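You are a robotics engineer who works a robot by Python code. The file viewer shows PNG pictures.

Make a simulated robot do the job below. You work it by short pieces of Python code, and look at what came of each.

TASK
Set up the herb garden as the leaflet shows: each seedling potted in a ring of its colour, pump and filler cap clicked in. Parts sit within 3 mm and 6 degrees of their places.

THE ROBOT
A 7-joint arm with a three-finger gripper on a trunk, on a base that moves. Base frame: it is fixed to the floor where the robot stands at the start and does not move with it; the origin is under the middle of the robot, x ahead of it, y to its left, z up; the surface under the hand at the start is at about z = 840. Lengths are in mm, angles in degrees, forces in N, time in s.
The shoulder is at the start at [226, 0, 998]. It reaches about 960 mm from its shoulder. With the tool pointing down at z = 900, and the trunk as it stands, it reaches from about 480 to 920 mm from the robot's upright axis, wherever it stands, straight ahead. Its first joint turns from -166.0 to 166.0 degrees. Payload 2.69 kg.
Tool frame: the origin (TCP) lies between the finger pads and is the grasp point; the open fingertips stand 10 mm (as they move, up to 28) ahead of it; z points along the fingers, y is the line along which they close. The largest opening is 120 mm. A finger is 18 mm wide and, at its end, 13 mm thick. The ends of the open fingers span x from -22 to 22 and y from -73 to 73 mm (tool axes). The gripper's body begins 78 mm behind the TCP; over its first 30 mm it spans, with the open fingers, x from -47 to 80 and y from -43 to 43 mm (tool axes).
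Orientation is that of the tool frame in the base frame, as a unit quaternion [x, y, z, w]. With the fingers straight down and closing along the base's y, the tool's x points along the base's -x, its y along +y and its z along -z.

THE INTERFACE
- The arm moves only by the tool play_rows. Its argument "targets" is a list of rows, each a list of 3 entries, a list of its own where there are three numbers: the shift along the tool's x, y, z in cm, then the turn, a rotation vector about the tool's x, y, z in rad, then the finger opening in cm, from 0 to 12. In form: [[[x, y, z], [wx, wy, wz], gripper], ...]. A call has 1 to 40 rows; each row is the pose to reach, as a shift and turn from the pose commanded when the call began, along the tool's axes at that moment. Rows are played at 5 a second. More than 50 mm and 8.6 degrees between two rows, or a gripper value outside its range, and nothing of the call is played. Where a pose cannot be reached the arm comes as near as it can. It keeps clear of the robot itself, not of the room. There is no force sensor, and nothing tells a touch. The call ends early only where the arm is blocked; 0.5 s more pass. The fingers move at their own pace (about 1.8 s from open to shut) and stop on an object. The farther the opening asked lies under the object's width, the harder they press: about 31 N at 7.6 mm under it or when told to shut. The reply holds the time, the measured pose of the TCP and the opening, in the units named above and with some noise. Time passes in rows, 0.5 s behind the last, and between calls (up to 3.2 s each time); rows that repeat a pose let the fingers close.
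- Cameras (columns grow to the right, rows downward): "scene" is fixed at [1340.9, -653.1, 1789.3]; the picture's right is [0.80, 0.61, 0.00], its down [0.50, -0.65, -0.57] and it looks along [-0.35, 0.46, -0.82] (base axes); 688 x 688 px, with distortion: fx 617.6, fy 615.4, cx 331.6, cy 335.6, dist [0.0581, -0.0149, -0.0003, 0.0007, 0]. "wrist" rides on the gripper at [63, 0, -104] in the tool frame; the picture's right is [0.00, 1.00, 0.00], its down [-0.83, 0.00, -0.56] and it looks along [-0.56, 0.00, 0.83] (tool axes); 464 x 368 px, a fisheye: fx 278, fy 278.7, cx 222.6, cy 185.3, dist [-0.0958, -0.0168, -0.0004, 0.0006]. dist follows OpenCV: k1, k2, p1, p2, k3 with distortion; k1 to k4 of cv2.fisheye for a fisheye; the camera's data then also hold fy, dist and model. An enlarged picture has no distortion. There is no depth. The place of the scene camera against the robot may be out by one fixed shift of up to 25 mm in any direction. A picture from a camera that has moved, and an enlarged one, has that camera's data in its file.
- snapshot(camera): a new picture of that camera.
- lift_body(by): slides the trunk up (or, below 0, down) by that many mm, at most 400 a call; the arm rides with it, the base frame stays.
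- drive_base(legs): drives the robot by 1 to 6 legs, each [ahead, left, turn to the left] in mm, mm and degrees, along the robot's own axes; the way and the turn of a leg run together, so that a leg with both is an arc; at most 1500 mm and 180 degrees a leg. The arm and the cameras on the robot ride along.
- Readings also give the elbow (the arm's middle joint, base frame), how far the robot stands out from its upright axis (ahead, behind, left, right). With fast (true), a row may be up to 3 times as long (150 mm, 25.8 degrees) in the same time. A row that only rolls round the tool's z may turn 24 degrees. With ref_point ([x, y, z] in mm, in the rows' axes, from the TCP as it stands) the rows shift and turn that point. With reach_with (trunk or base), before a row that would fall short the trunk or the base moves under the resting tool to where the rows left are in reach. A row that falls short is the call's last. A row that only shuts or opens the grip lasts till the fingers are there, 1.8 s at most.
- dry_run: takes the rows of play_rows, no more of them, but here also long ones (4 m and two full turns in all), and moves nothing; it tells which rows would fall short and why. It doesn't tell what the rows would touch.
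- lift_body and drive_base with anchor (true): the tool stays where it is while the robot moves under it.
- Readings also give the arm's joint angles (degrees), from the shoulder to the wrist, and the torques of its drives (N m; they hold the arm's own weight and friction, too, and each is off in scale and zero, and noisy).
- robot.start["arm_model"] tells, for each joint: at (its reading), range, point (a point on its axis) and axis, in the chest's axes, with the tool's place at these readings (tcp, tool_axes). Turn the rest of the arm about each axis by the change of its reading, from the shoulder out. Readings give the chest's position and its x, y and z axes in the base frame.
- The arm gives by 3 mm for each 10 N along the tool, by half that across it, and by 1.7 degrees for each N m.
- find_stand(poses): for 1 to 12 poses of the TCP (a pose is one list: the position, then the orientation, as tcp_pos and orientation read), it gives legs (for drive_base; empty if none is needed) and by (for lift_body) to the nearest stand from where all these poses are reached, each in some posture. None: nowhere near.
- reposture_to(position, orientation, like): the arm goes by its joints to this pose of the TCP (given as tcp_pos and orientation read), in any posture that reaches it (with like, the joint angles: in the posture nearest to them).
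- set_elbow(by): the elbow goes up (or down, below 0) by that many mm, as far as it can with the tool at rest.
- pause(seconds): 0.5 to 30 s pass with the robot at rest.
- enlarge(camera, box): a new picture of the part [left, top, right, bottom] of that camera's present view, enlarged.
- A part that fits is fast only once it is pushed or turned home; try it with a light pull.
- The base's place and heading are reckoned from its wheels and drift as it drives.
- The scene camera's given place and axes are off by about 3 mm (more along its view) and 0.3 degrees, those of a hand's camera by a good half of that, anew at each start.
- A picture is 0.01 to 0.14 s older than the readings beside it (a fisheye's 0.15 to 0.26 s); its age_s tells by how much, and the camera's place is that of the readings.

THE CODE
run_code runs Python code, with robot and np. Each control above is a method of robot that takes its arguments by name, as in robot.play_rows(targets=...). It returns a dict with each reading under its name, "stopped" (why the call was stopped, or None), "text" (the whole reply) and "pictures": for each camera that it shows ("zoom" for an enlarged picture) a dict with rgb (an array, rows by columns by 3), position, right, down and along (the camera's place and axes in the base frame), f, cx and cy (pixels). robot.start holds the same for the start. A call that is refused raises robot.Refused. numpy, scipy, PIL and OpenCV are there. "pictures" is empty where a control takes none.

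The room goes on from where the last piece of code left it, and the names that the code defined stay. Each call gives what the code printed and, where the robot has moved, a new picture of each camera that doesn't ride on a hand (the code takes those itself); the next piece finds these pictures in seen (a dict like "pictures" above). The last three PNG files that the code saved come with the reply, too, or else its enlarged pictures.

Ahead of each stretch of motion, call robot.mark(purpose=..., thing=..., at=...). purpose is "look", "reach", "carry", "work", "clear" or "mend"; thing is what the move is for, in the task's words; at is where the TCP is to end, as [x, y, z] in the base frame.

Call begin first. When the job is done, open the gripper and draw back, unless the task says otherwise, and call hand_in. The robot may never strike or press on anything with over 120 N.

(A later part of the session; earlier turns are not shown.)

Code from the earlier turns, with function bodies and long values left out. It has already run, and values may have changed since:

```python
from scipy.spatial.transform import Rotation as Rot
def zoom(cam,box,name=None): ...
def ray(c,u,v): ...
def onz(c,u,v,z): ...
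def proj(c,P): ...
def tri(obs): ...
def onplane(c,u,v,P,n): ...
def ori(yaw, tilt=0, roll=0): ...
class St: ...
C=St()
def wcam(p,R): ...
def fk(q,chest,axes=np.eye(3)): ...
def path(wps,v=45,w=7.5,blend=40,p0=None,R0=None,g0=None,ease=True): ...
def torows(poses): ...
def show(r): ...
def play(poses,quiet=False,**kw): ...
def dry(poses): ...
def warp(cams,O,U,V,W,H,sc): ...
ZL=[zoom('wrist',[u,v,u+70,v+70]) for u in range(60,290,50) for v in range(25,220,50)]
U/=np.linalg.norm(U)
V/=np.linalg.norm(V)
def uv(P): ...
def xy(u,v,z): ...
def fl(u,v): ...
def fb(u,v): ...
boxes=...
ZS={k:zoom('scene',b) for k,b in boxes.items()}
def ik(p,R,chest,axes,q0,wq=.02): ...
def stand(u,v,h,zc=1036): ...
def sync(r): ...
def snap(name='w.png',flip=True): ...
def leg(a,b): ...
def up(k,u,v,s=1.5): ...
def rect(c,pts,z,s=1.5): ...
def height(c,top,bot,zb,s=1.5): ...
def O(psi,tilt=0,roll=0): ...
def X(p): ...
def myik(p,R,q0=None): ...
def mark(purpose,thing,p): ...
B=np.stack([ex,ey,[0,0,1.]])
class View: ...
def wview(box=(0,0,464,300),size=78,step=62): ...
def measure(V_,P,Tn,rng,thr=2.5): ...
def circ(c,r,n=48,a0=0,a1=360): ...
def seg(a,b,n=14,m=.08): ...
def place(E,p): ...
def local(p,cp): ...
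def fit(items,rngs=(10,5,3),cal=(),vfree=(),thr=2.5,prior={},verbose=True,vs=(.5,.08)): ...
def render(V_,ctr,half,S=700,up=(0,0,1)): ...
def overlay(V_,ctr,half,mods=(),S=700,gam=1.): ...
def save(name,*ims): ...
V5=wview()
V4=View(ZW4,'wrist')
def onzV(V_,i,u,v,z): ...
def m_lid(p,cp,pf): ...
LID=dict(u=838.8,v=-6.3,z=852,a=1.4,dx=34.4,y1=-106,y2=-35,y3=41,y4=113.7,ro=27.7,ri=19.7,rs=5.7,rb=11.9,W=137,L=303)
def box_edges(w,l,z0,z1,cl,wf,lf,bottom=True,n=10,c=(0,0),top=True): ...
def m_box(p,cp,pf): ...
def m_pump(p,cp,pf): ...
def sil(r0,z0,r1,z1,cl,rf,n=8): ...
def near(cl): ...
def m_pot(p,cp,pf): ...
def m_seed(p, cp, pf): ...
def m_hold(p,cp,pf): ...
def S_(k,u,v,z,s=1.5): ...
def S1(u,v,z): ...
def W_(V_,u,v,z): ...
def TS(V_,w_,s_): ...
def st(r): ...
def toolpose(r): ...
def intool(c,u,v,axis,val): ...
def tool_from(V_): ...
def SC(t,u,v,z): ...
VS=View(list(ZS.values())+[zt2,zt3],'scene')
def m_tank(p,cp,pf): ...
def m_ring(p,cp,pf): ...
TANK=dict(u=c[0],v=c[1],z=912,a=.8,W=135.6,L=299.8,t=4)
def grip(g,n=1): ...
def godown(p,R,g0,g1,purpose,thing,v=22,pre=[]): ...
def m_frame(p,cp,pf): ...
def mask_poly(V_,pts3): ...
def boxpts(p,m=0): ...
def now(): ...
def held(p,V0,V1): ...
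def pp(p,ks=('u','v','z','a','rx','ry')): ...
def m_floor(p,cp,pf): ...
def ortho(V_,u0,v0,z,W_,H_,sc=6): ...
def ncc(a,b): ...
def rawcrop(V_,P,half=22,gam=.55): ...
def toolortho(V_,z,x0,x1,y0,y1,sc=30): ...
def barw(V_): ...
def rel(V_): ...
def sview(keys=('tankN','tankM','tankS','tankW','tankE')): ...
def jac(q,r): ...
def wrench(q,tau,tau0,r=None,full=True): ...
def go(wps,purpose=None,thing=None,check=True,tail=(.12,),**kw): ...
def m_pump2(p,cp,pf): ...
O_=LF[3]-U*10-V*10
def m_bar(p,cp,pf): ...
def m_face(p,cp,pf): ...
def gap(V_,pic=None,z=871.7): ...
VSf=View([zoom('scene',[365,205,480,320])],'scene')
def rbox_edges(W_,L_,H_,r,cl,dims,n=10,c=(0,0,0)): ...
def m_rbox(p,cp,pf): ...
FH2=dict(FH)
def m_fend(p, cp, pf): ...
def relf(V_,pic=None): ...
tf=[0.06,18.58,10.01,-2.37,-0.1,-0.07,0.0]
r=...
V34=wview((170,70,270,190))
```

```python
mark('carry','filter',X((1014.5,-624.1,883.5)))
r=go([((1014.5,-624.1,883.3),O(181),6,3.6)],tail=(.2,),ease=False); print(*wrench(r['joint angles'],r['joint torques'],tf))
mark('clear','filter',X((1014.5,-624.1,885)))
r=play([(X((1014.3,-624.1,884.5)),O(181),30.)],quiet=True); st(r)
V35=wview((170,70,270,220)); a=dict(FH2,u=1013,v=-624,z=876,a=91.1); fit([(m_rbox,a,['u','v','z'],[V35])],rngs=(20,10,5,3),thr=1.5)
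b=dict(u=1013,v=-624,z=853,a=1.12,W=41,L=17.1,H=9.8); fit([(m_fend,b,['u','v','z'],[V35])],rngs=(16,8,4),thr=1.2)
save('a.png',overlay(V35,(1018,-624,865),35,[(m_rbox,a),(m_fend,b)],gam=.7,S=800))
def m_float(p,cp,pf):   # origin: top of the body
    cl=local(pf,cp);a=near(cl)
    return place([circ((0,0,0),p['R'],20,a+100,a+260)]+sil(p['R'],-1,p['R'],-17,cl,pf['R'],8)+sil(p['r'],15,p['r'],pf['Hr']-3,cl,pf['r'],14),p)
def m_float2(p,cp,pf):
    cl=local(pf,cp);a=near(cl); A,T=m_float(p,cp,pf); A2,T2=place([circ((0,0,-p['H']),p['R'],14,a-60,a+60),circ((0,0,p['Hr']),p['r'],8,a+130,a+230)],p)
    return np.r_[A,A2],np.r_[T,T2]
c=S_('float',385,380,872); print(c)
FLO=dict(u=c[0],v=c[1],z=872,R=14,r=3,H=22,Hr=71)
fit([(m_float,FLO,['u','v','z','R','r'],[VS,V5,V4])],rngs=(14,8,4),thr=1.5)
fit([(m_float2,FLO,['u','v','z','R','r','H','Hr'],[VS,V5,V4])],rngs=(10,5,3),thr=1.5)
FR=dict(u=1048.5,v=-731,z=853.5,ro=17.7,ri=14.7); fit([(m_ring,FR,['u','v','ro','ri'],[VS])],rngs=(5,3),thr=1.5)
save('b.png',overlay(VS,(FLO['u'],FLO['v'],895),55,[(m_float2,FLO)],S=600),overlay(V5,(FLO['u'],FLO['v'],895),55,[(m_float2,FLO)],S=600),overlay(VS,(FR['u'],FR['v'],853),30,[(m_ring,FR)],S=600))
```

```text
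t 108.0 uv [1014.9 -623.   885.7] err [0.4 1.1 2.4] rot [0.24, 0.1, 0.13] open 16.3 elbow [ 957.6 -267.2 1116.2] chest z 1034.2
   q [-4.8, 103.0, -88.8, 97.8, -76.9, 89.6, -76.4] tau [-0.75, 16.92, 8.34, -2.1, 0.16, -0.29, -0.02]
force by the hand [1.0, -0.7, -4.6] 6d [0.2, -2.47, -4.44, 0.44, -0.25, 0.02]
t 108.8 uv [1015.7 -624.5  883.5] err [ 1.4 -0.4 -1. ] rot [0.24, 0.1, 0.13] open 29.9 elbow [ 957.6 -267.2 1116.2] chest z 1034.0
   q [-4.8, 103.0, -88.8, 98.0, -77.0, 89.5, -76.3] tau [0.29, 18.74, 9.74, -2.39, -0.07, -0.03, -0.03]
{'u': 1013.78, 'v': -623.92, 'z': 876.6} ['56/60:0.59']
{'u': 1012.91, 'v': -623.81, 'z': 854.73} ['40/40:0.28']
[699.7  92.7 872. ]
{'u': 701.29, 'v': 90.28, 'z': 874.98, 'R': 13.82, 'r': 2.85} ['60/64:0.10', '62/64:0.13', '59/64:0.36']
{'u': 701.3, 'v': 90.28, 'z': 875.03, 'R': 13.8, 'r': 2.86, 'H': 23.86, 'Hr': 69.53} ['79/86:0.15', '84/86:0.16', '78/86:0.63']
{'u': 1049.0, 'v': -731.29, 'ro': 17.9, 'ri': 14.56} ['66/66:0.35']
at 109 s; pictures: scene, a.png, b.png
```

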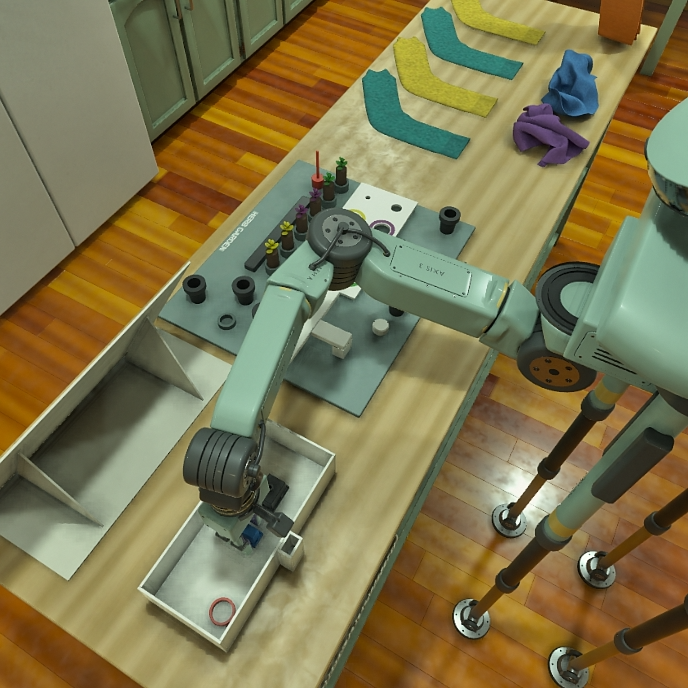

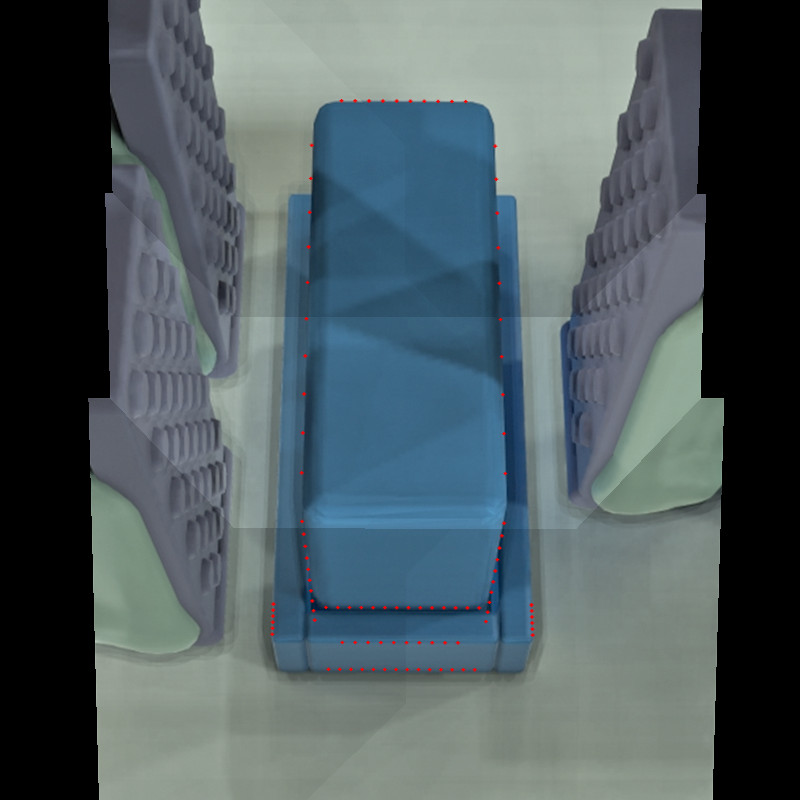

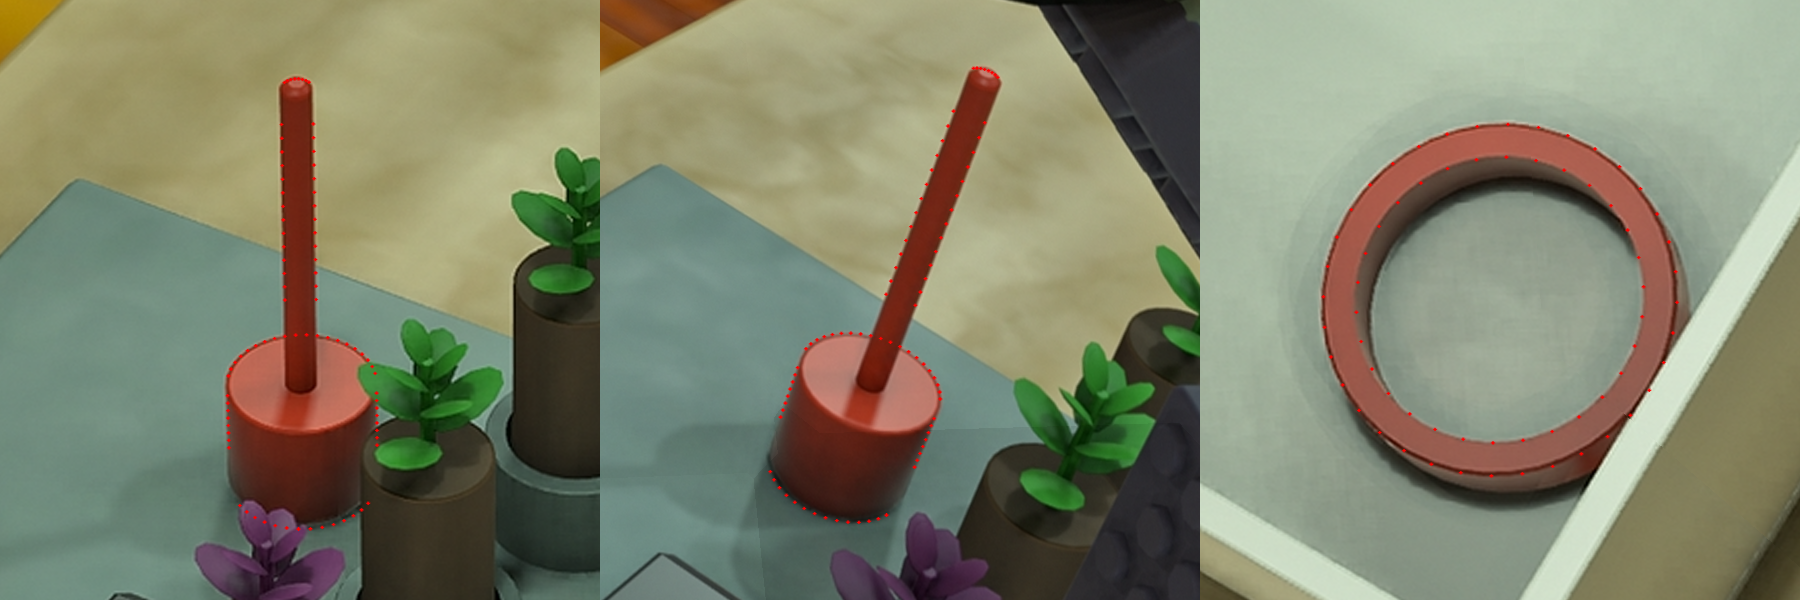

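```python
def tcp_at(P,R,off): return np.array(P,float)-(B@R.as_matrix())@np.array(off,float)
RF=O(0,-30); print((B@RF.as_matrix()).round(2))
hv=tcp_at((701.3,90.3,919+32),RF,(0,0,6))
mark('clear','filter',X((1014.3,-624.1,960)))
r=go([((1014.3,-624.1,985),O(181),30,25),((965,-300,1005),O(95,-10),28),(hv+[8,-12,45],RF,24),(hv,RF,24,20)],'reach','float',blend=45)
V36=wview((150,90,300,260)); tp_,TR=now(); VSf=View([zoom('scene',boxes['float'])],'scene')
def m_floatT(p,cp,pf): return place([circ((0,0,0),p['R'],40),circ((0,0,p['Hr']-1.2),p['r'],16)],p)
Fq=dict(FLO,R=13.9,r=2.95); fit([(m_floatT,Fq,['u','v'],[V36])],rngs=(25,12,6,3),thr=1.5)
Fs=dict(FLO); fit([(m_float2,Fs,['u','v'],[VSf])],rngs=(8,4,3),thr=1.5)
save('a.png',overlay(V36,(701,90,900),35,[(m_floatT,Fq)],gam=.7),overlay(VSf,(701,90,910),70,[(m_float2,Fs)],gam=.7))
```

```text
[[-0.9  0.  -0.5]
 [ 0.   1.  -0. ]
 [ 0.5 -0.  -0.9]]
would fall short: row 30 (row 30: joint 7 at its end (1 is at the shoulder); short by 11.0 mm and 184.0 degrees; another posture of the arm reaches the last pose; with reach_with the robot looks for a place from which the rows are in reach)
Traceback (most recent call last):
  File "code72", line 6, in <module>
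    r=go([((1014.3,-624.1,985),O(181),30,25),((965,-300,1005),O(95,-10),28),(hv+[8,-12,45],RF,24),(hv,RF,24,20)],'reach','float',blend=45)
  File "code43", line 11, in go
    if 'every row is in reach' not in r['text']: print(r['text']); raise RuntimeError('dry run')
                                                                   ^^^^^^^^^^^^^^^^^^^^^^^^^^^^^
RuntimeError: dry run
at 109 s; pictures: scene
```

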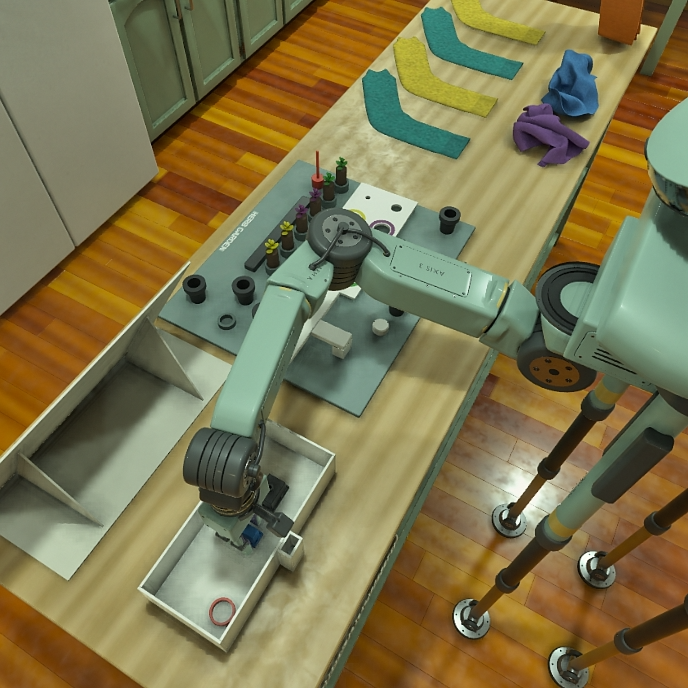

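```python
def torows(poses):
    Ri=C.R.inv(); out=[]; prev=np.zeros(3)
    for p,R,g in poses:
        w=(Ri*R).as_rotvec(); th=np.linalg.norm(w)
        if th>1e-6:
            alt=w*(1-2*np.pi/th)
            if np.linalg.norm(alt-prev)<np.linalg.norm(w-prev): w=alt
        prev=w; out.append([[round(float(a),4) for a in Ri.apply(p-C.p)/10],[round(float(a),5) for a in w],round(min(12,max(0,g/10)),3)])
    return out
r=go([((1014.3,-624.1,985),O(181),30,25),((965,-300,1005),O(95,-10),28),(hv+[8,-12,45],RF,24),(hv,RF,24,20)],'reach','float',blend=45)
V36=wview((150,90,300,260)); tp_,TR=now(); VSf=View([zoom('scene',boxes['float'])],'scene')
def m_floatT(p,cp,pf): return place([circ((0,0,0),p['R'],40),circ((0,0,p['Hr']-1.2),p['r'],16)],p)
Fq=dict(FLO,R=13.9,r=2.95); fit([(m_floatT,Fq,['u','v'],[V36])],rngs=(25,12,6,3),thr=1.5)
Fs=dict(FLO); fit([(m_float2,Fs,['u','v'],[VSf])],rngs=(8,4,3),thr=1.5)
save('a.png',overlay(V36,(701,90,900),35,[(m_floatT,Fq)],gam=.7),overlay(VSf,(701,90,910),70,[(m_float2,Fs)],gam=.7))
```

```text
t 115.6 uv [704.2  89.5 958.1] err [-0.1 -0.8  1.9] rot [0.03, -0.26, 0.01] open 24.2 elbow [1172.2  139.9 1085.9] chest z 1033.1
   q [76.2, 97.4, -78.9, 86.9, -90.4, 72.4, 14.5] tau [0.12, 20.68, 10.49, -1.04, -0.42, -1.0, -0.02]
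cam-tcp [703.14, 89.26, 957.55] cmd [704.3, 90.3, 956.2] rot [0.21, -0.22, 0.26]
{'u': 699.07, 'v': 91.08} ['48/56:0.85']
{'u': 701.26, 'v': 90.32} ['74/86:0.21']
at 116 s; pictures: scene, a.png
```

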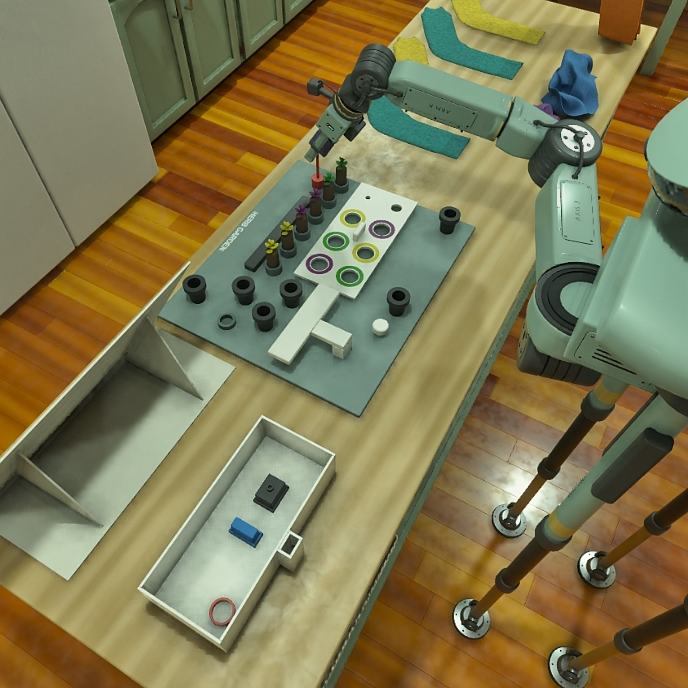

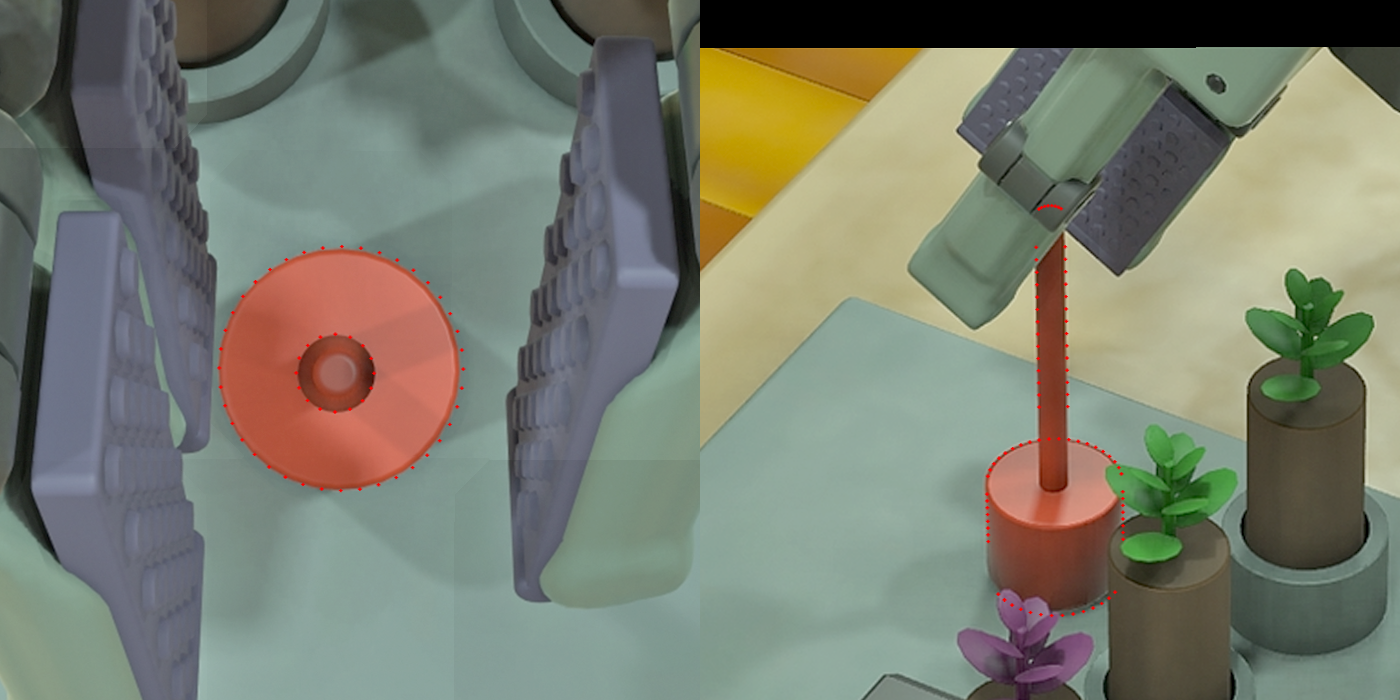

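```python
r=godown((703.2,92.0,922.7),RF,20,0,'reach','float',v=14)
assert 3<r['opening']<8
hv=tcp_at((1048.4,-730.5,929),RF,(0,0,6))
r=go([((703.2,92,1030),RF,0,28),((960,-300,1035),RF,0),(hv+[0,0,90],RF,0),(hv,RF,0,16)],'carry','float',blend=35,tail=(.2,.05))
V37=wview((170,110,280,230)); tp_,TR=now()
Fq=dict(FLO,R=13.85,r=2.95,u=tp_[0]-3,v=tp_[1],z=tp_[2]-5.2-44,rx=0,ry=0); fit([(m_floatT,Fq,['u','v','z','rx','ry'],[V37])],rngs=(25,12,6,3),thr=1.5)
def m_ringO(p,cp,pf): return place([circ((0,0,0),p['ro'],60)],p)
Rq=dict(FR,u=1048.5,v=-730.5,z=852.5); fit([(m_ringO,Rq,['u','v'],[V37])],rngs=(10,6,3),thr=1.5)
save('a.png',overlay(V37,(1048.5,-730.5,870),30,[(m_floatT,Fq),(m_ringO,Rq)],gam=.8,S=800),overlay(sview(('tankS',)),(1048.5,-730.5,890),50,gam=.8,S=800))
```

```text
t 117.7 uv [701.4  90.9 923.3] err [-1.8 -1.1  0.6] rot [0.04, -0.15, 0.01] open 5.6 elbow [1171.5  145.6 1069.6] chest z 1033.1
   q [76.6, 94.9, -81.4, 88.0, -92.8, 69.8, 14.9] tau [0.23, 20.78, 10.74, -0.93, -0.32, -0.91, -0.02]
t 124.2 uv [1050.7 -730.4  934.6] err [-0.7  0.1  0.4] rot [0.04, -0.15, 0.01] open 5.6 elbow [1030.  -397.9 1155.7] chest z 1035.1
   q [-29.3, 110.1, -95.4, 88.6, -96.2, 99.5, 116.9] tau [0.63, 20.2, 8.94, -3.15, -0.91, 0.31, -0.01]
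cam-tcp [1052.48, -730.52, 935.14] cmd [1051.4, -730.5, 934.2] rot [0.14, -0.13, 0.2]
{'u': 1050.89, 'v': -730.23, 'z': 888.81, 'rx': 0.18, 'ry': 0.02} ['39/56:0.44']
{'u': 1049.24, 'v': -730.98} ['23/60:1.21']
at 124 s; pictures: scene, a.png
```

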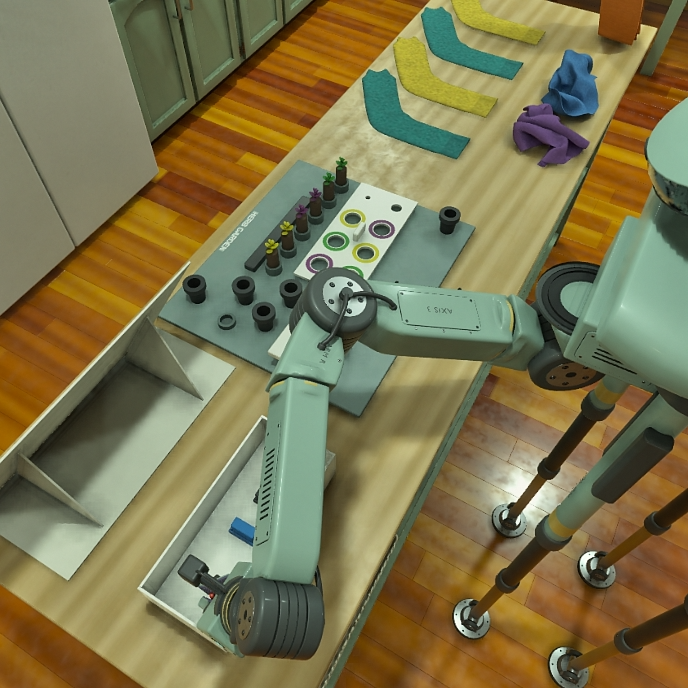

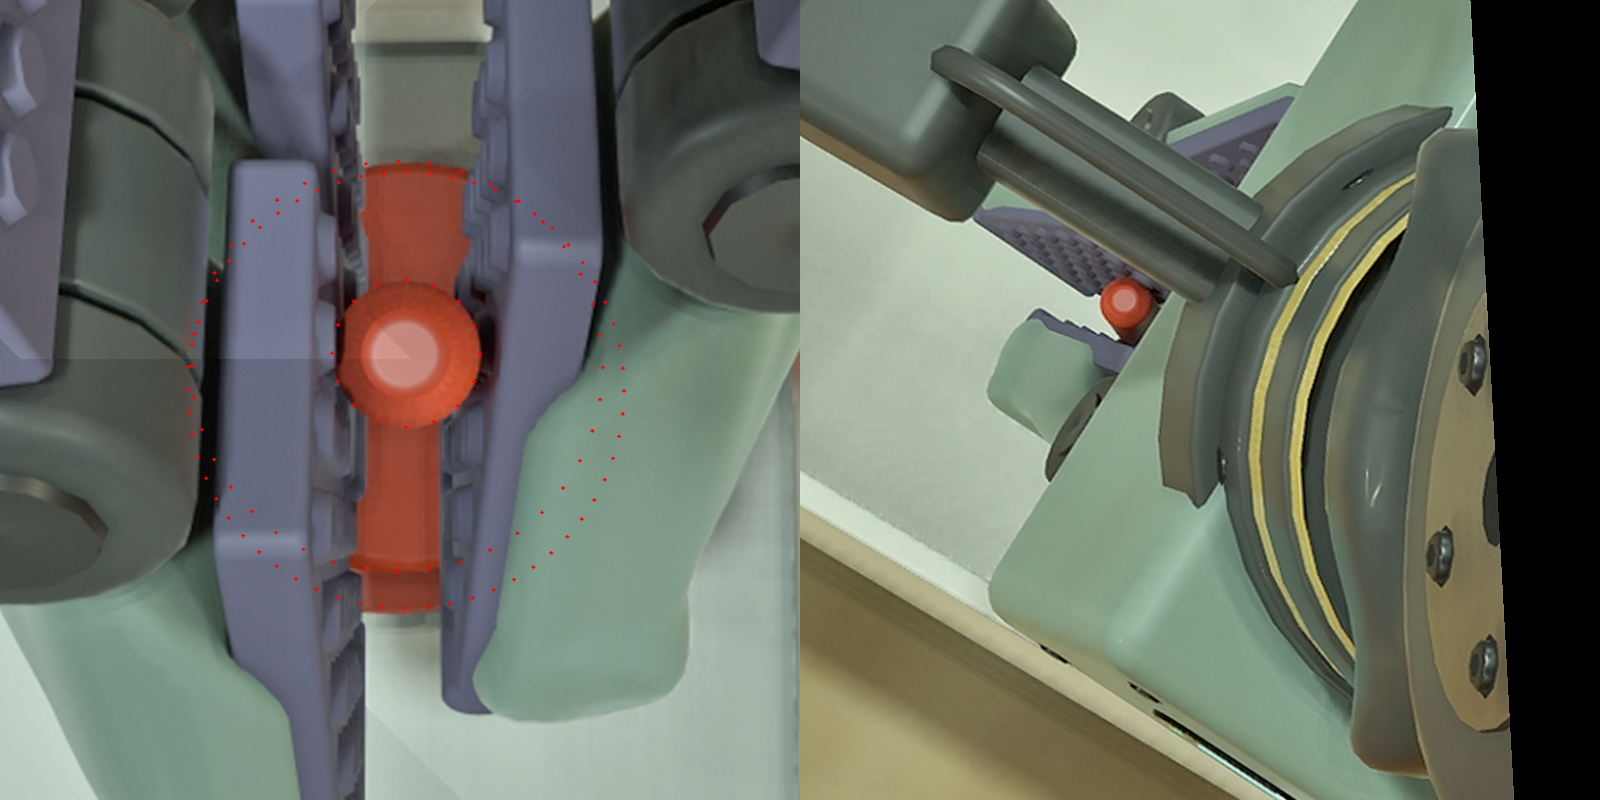

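```python
V37w=wview((20,20,440,290))
def tl(T,x,y,z=0): return np.array([T['u'],T['v'],T['z']])+Rot.from_euler('xyz',[T.get('rx',0),T.get('ry',0),T['a']],degrees=True).apply([x,y,z])
T37=dict(TANK,u=1012.5,v=-619,rx=0,ry=0); fit([(m_tank,T37,['u','v','z','a'],[V37w])],rngs=(25,12,6,3),thr=1.5)
T38=dict(T37); fit([(m_tank,T38,['u','v','z','a','rx','ry'],[V37w])],rngs=(4,3),thr=1.5)
print(tl(T37,34,-112.05,-55.6),tl(T38,34,-112.05,-55.6),'float foot',tl(Fq,0,0,-25))
save('a.png',overlay(V37w,(1035,-715,908),110,[(m_tank,T37)],gam=.8,S=1000))
```

```text
{'u': 1012.91, 'v': -618.58, 'z': 909.53, 'a': 1.03} ['108/172:0.39']
{'u': 1012.92, 'v': -618.74, 'z': 909.46, 'a': 1.03, 'rx': 0.21, 'ry': 0.0} ['108/172:0.26']
Traceback (most recent call last):
  File "code75", line 6, in <module>
    print(tl(T37,34,-112.05,-55.6),tl(T38,34,-112.05,-55.6),'float foot',tl(Fq,0,0,-25))
                                                                         ~~^^^^^^^^^^^^
  File "code75", line 3, in tl
    def tl(T,x,y,z=0): return np.array([T['u'],T['v'],T['z']])+Rot.from_euler('xyz',[T.get('rx',0),T.get('ry',0),T['a']],degrees=True).apply([x,y,z])
                                                                                                                 ~^^^^^
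KeyError: 'a'
at 124 s; pictures: 581_zoom.png, 582_zoom.png, 583_zoom.png
```

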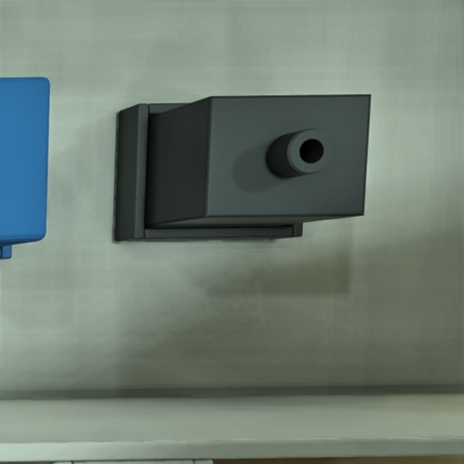

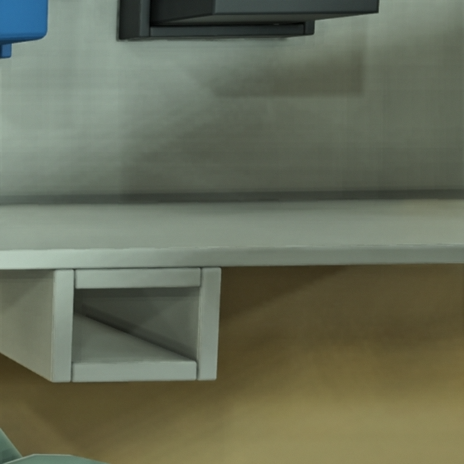

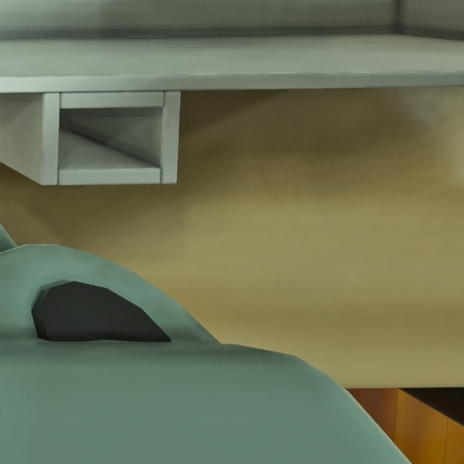

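```python
def tl(T,x,y,z=0): return np.array([T['u'],T['v'],T['z']])+Rot.from_euler('xyz',[T.get('rx',0),T.get('ry',0),T.get('a',0)],degrees=True).apply([x,y,z])
tf=C.last['joint torques']
r=go([((1049.1,-730.3,929),RF,0,4),((1049.1,-730.3,920.5),RF,0,3)],'carry','float',blend=1,tail=(.2,),ease=False)
print(*wrench(r['joint angles'],r['joint torques'],tf))
V38=wview((120,110,340,230)); now(); F38=held(Fq,V37,V38); pp(F38)
T39=dict(T38); fit([(m_tank,T39,['u','v','z'],[V38])],rngs=(25,12,6,3),thr=1.5); print(tl(T39,34,-112.05,-55.6),tl(F38,0,0,-25))
save('a.png',overlay(V38,(1048.5,-730.5,870),45,[(m_floatT,F38),(m_tank,T39)],gam=.8,S=900))
```

```text
t 125.5 uv [1049.2 -730.6  919.7] err [ 0.1 -0.3 -0.8] rot [0.04, -0.15, 0.01] open 5.6 elbow [1026.6 -398.7 1146.7] chest z 1035.1
   q [-29.0, 109.1, -96.3, 89.3, -97.1, 98.5, 117.5] tau [0.67, 20.52, 9.0, -3.44, -1.05, 0.29, 0.01]
force by the hand [-0.4, -0.4, 0.4] 6d [-0.35, -0.9, 0.48, 0.1, -0.01, -0.08]
cam-tcp [1050.35, -729.72, 920.54] cmd [1049.1, -730.3, 920.5] rot [0.15, -0.07, 0.26]
{'u': 1048.71, 'v': -729.42, 'z': 874.21, 'a': 0.06, 'rx': 0.19, 'ry': 0.08}
{'u': 1016.27, 'v': -622.15, 'z': 895.44} ['20/172:0.37']
[1052.3 -733.4  839.4] [1048.7 -729.3  849.2]
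at 126 s; pictures: scene, a.png
```

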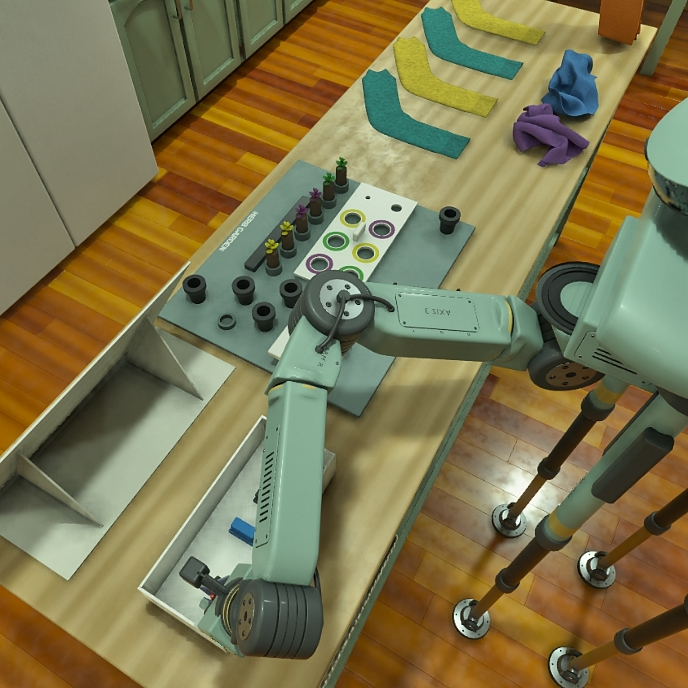

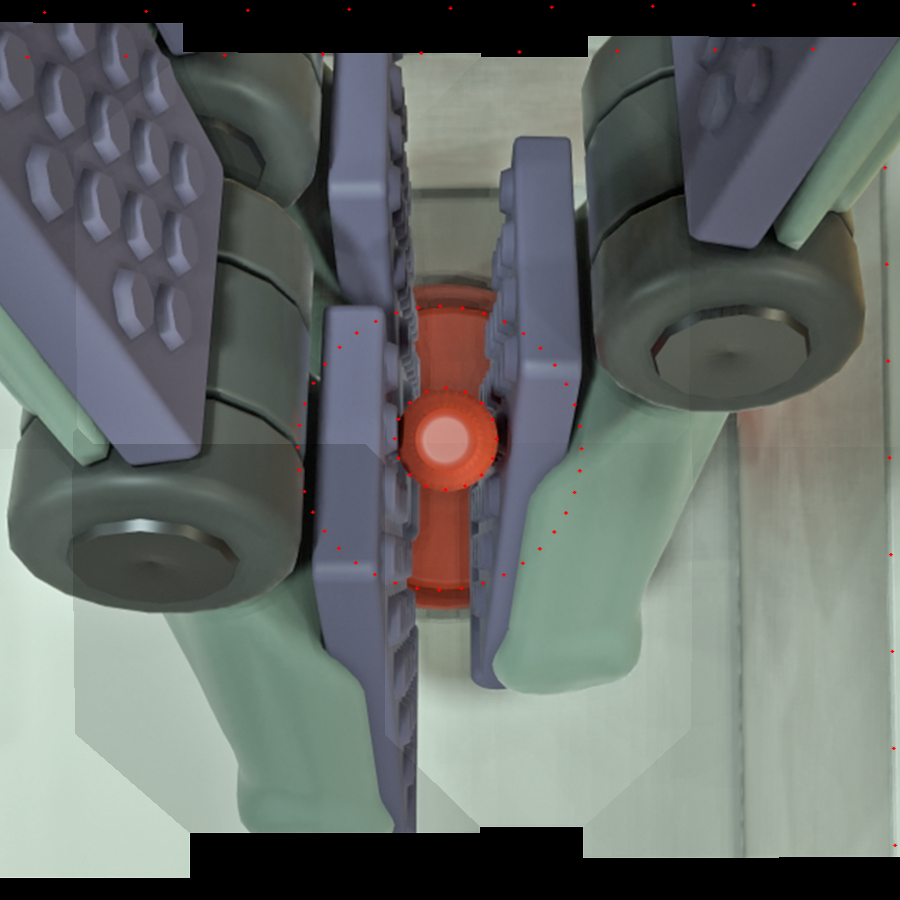

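```python
r=go([((1049.1,-730.3,914.6),RF,0,3)],tail=(.2,),ease=False); print(*wrench(r['joint angles'],r['joint torques'],tf))
mark('clear','float',C.p)
r=grip(20)
V39=wview((170,110,280,230)); F39=dict(Fq,u=1048.7,v=-730,z=869); fit([(m_floatT,F39,['u','v','z','rx','ry'],[V39])],rngs=(15,6,3),thr=1.5)
save('a.png',overlay(V39,(1048.5,-730.5,870),30,[(m_floatT,F39)],gam=.8,S=800))
def m_handle(p,cp,pf): return m_rbox(p,cp,pf)
HD=dict(u=LID['u'],v=LID['v'],z=LID['z']+20,a=LID['a'],W=12,L=40,H=22,r=1.8)
print(S_('lidN',248,565,884),S_('lidN',366,475,884),height(VS.cam(list(ZS).index('lidN')),(290,590),(290,640),864.5))
save('b.png',overlay(VS,(LID['u'],LID['v'],875),35,[(m_rbox,HD)],S=600),overlay(V4,(LID['u'],LID['v'],875),35,[(m_rbox,HD)],S=600),overlay(V5,(LID['u'],LID['v'],875),35,[(m_rbox,HD)],S=600))
save('c.png',*[overlay(V_,tl(LID,*q,-5),25,S=450,gam=.7) for V_,q in [(VS,(60,-140)),(VS,(60,140)),(V4,(60,-140)),(V4,(60,140))]])
im=warp(ZL,O_+U*20+V*140,U,V,100,65,14); save('d.png',im)
```

```text
t 126.2 uv [1049.3 -730.1  917.4] err [0.2 0.2 2.8] rot [0.15, -0.15, -0.02] open 5.6 elbow [1025.2 -398.  1147.1] chest z 1035.3
   q [-29.1, 108.8, -96.6, 89.2, -97.3, 98.4, 117.5] tau [0.18, 17.43, 6.71, -3.02, -0.81, -0.2, 0.06]
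force by the hand [-1.2, -1.8, -6.0] 6d [-0.39, -3.76, -6.63, 0.39, 0.38, -0.31]
t 127.0 uv [1047.8 -730.2  914.7] err [-1.3  0.1  0.1] rot [0.15, -0.04, -0.03] open 20.0 elbow [1024.4 -400.4 1147.1] chest z 1035.1
   q [-29.1, 108.6, -96.8, 89.2, -97.4, 98.2, 117.6] tau [0.46, 21.24, 9.12, -2.86, -0.92, 0.36, 0.02]
{'u': 1048.64, 'v': -730.67, 'z': 865.45, 'rx': -0.62, 'ry': 0.15} ['43/56:1.04']
[855.2 -25.2 884. ] [864.2  13.4 884. ] 16.129861017262556
at 127 s; pictures: scene, b.png, c.png, d.png
```

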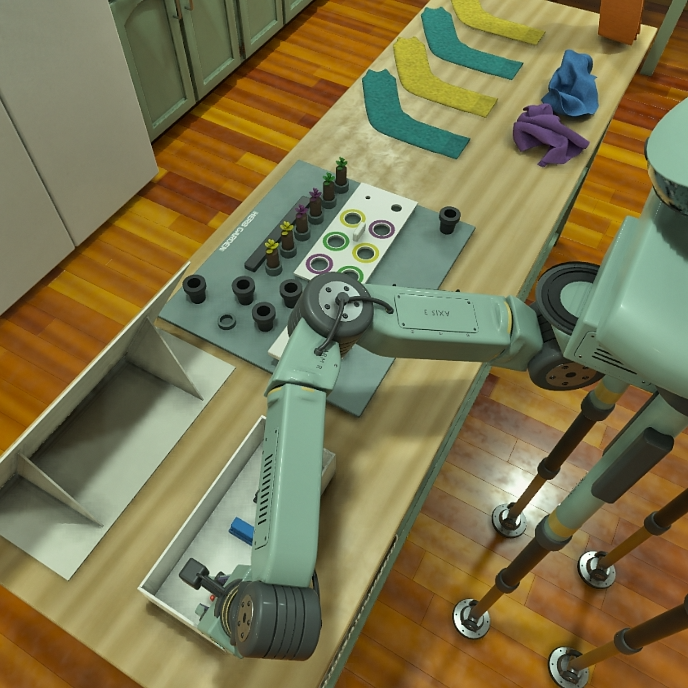

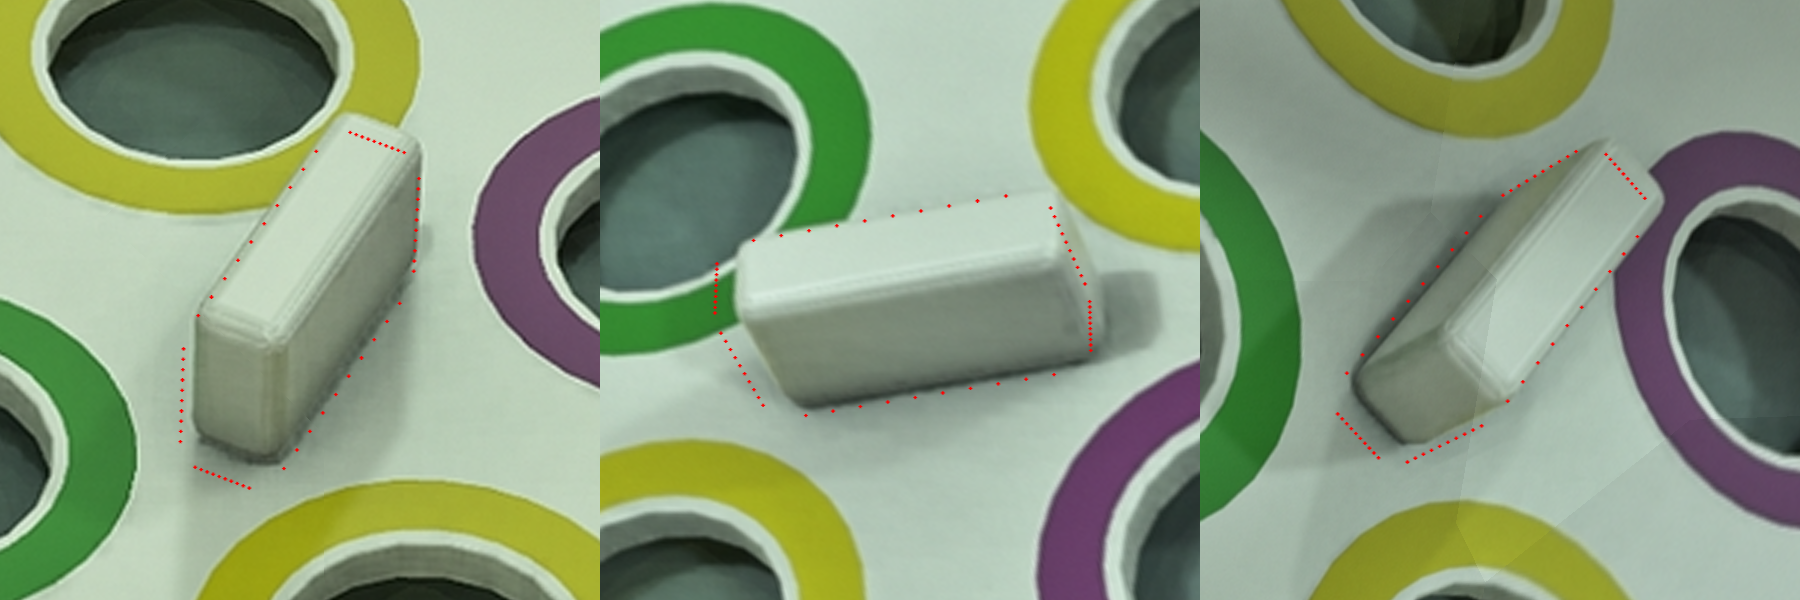

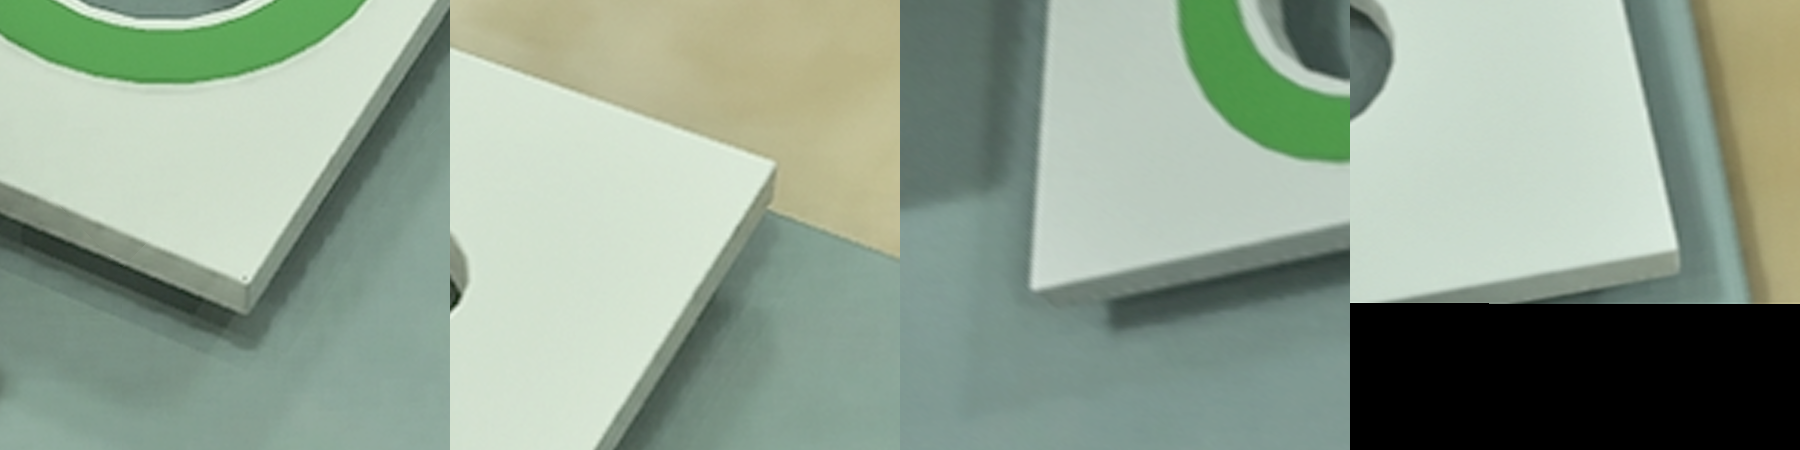

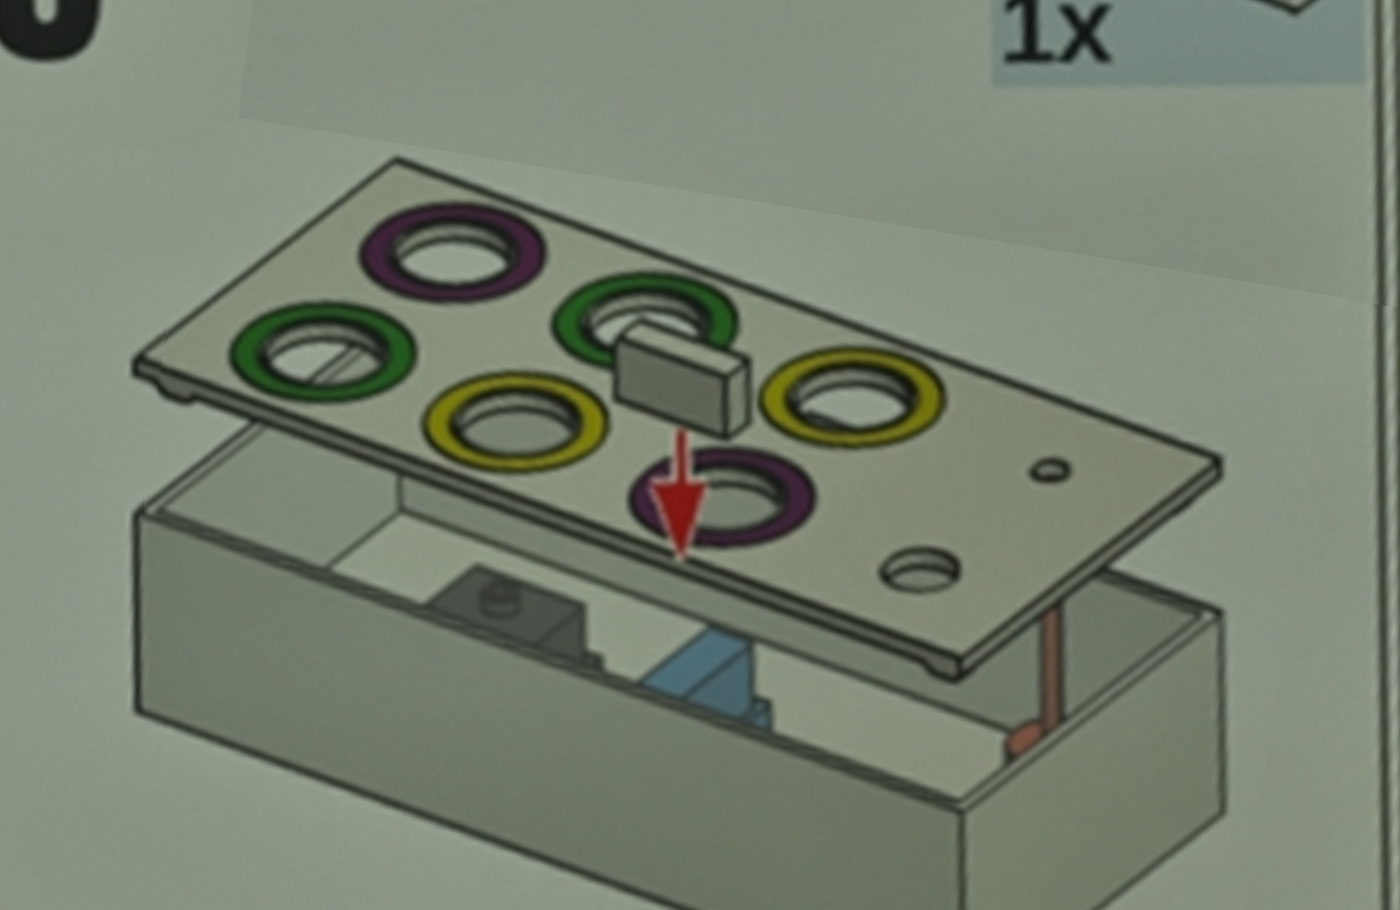

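```python
hc=tl(LID,0,2.8); print(hc)
mark('clear','float',X((1049.1,-730.3,990)))
RL=O(LID['a']-90)
r=go([((1049.1,-730.3,1010),RF,20,22),((965,-300,1010),O(-45,-12),26),((hc[0],hc[1]-5,985),RL,32),((hc[0],hc[1],925),RL,32,20)],'reach','lid',blend=25)
V40=wview((90,20,370,260)); tp_,TR=now()
L40=dict(LID,rx=0,ry=0); fit([(m_lid,L40,['u','v','z','a'],[V40])],rngs=(25,12,6,3)); print(tl(L40,0,2.8))
VS4=sview(); T4=dict(TANK,u=1012.3,v=-619.1,rx=0,ry=0); fit([(m_tank,T4,['u','v','a'],[VS4])],rngs=(8,4,3),thr=1.5)
Fs=dict(FLO,u=1048.5,v=-730.5,z=869); fit([(m_floatT,Fs,['u','v'],[VS4])],rngs=(8,4,3),thr=1.5); print(tl(T4,34,-112.05))
save('a.png',overlay(V40,(860,-20,865),110,[(m_lid,L40)],S=800),overlay(VS4,(1012,-619,890),170,[(m_tank,T4),(m_floatT,Fs)],S=800))
```

```text
[860.4  -6.3 864.5]
t 132.5 uv [860.   -4.9 926.2] err [-0.4  1.4  1.2] rot [0.16, -0.01, 0.05] open 32.1 elbow [1184.9  144.1 1110.3] chest z 1034.8
   q [78.5, 101.4, -79.9, 104.6, -76.4, 96.7, 117.2] tau [-0.04, 17.27, 9.51, -1.98, -0.18, -0.03, 0.03]
cam-tcp [859.1, -5.9, 926.83] cmd [860.37, -6.29, 925.0] rot [0.06, 0.08, 0.27]
{'u': 859.28, 'v': -9.13, 'z': 863.83, 'a': 2.7} ['277/444:0.50']
[859.2  -6.3 863.8]
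{'u': 1012.46, 'v': -618.87, 'a': 1.12} ['167/172:0.20']
{'u': 1048.5, 'v': -731.09} ['52/56:0.69']
[1048.6 -730.2  908.2]
at 133 s; pictures: scene, a.png
```

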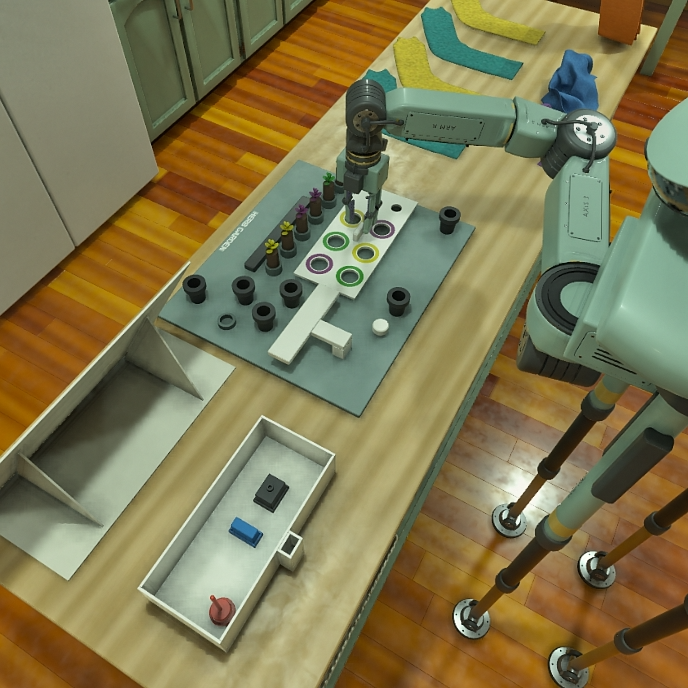

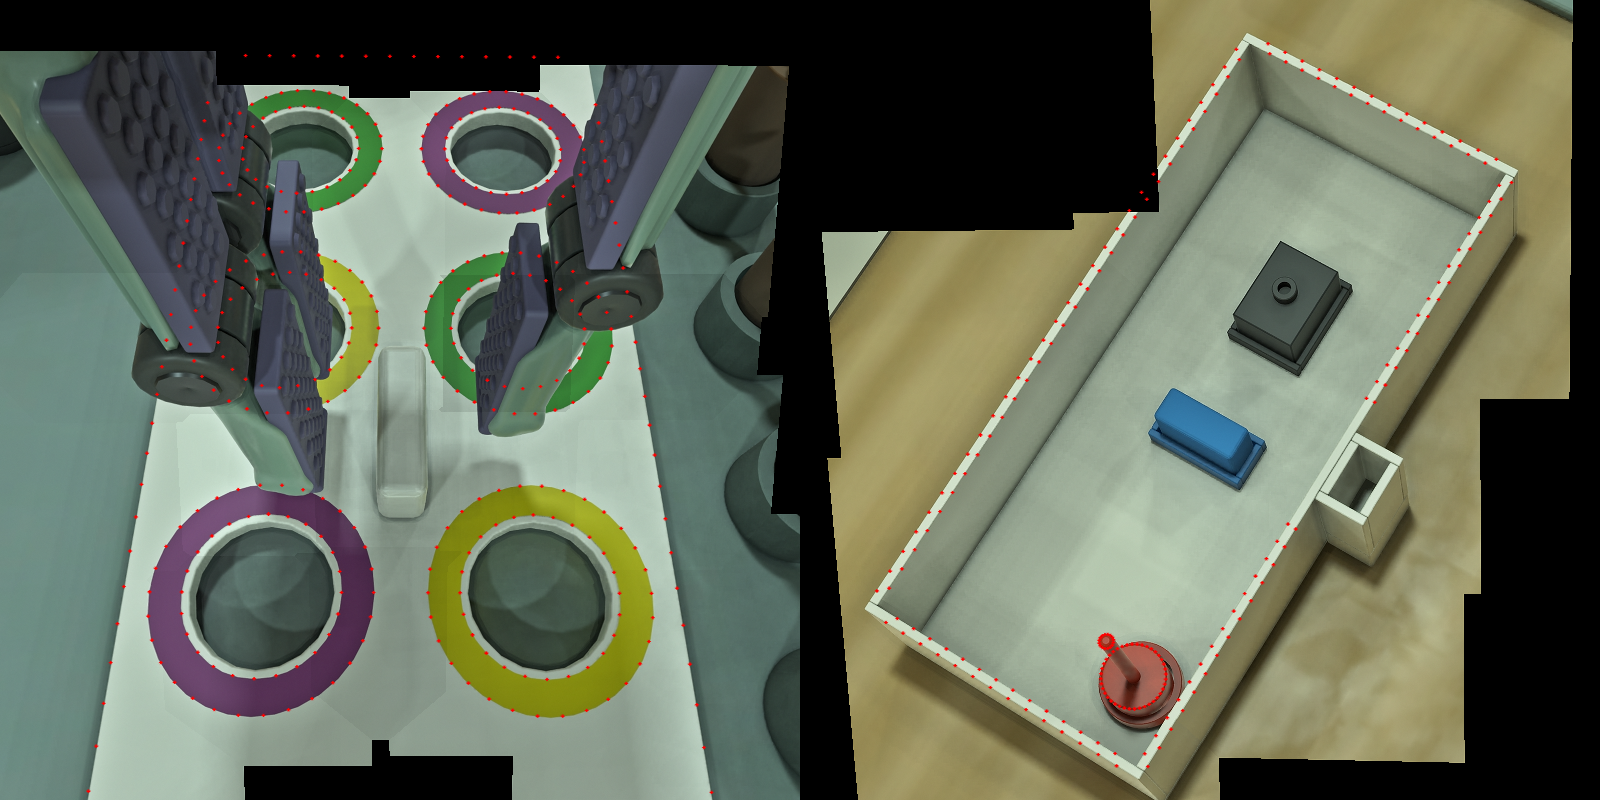

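```python
r=godown((860.4,-6.6,893.8),RL,28,2,'reach','lid',v=14)
assert 9<r['opening']<15
a0=LID['a']-90
r=go([((860.4,-6.6,1000),O(a0),2,22),((905,-110,1012),O(a0+62),2),((975,-270,1012),O(a0+130),2),((1010,-520,1010),O(91.0),2),((1012.5,-621.7,1008),O(91.0),2,30),((1012.5,-621.7,984),O(91.0),2,12)],'carry','lid',blend=45,w=8,tail=(.2,.05))
VS5=sview(); tp_,TR=now()
L5=dict(LID,u=1012.5,v=-618.9,z=953,a=181.1,rx=0,ry=0)
fit([(m_lid,L5,['u','v','a'],[VS5])],rngs=(20,10,5,3)); fit([(m_lid,L5,['u','v','z','a','rx','ry'],[VS5])],rngs=(5,3))
V41=wview((60,20,400,200)); L41=dict(L5); fit([(m_lid,L41,['u','v','z','a','rx','ry'],[V41])],rngs=(25,12,6,3))
save('a.png',overlay(VS5,(1012,-640,940),170,[(m_lid,L5),(m_tank,T4)],S=1000))
```

```text
t 134.6 uv [859.3  -6.3 894.4] err [-1.1  0.3  0.6] rot [0.15, -0.17, 0.05] open 12.2 elbow [1186.8  146.1 1093.1] chest z 1036.3
   q [78.7, 98.3, -82.4, 106.6, -79.9, 95.0, 118.1] tau [0.66, 17.31, 9.89, -1.56, -0.21, -0.16, 0.0]
t 141.7 uv [1010.7 -623.7  983.1] err [-1.8 -2.  -0.9] rot [0.15, -0.17, 0.06] open 12.2 elbow [ 968.6 -267.5 1159.7] chest z 1034.8
   q [-5.2, 109.0, -80.8, 92.0, -70.3, 98.1, 11.2] tau [0.14, 19.45, 10.1, -3.05, -0.18, -0.13, 0.06]
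cam-tcp [1011.41, -622.22, 983.59] cmd [1012.5, -621.7, 984.0] rot [0.18, -0.24, 0.29]
{'u': 1012.46, 'v': -620.52, 'a': 181.05} ['361/444:0.40']
{'u': 1013.03, 'v': -621.02, 'z': 954.99, 'a': 181.05, 'rx': 0.1, 'ry': 0.22} ['359/444:0.26']
{'u': 1011.57, 'v': -620.96, 'z': 953.19, 'a': 181.06, 'rx': -0.09, 'ry': 0.2} ['173/444:0.52']
at 142 s; pictures: scene, a.png
```

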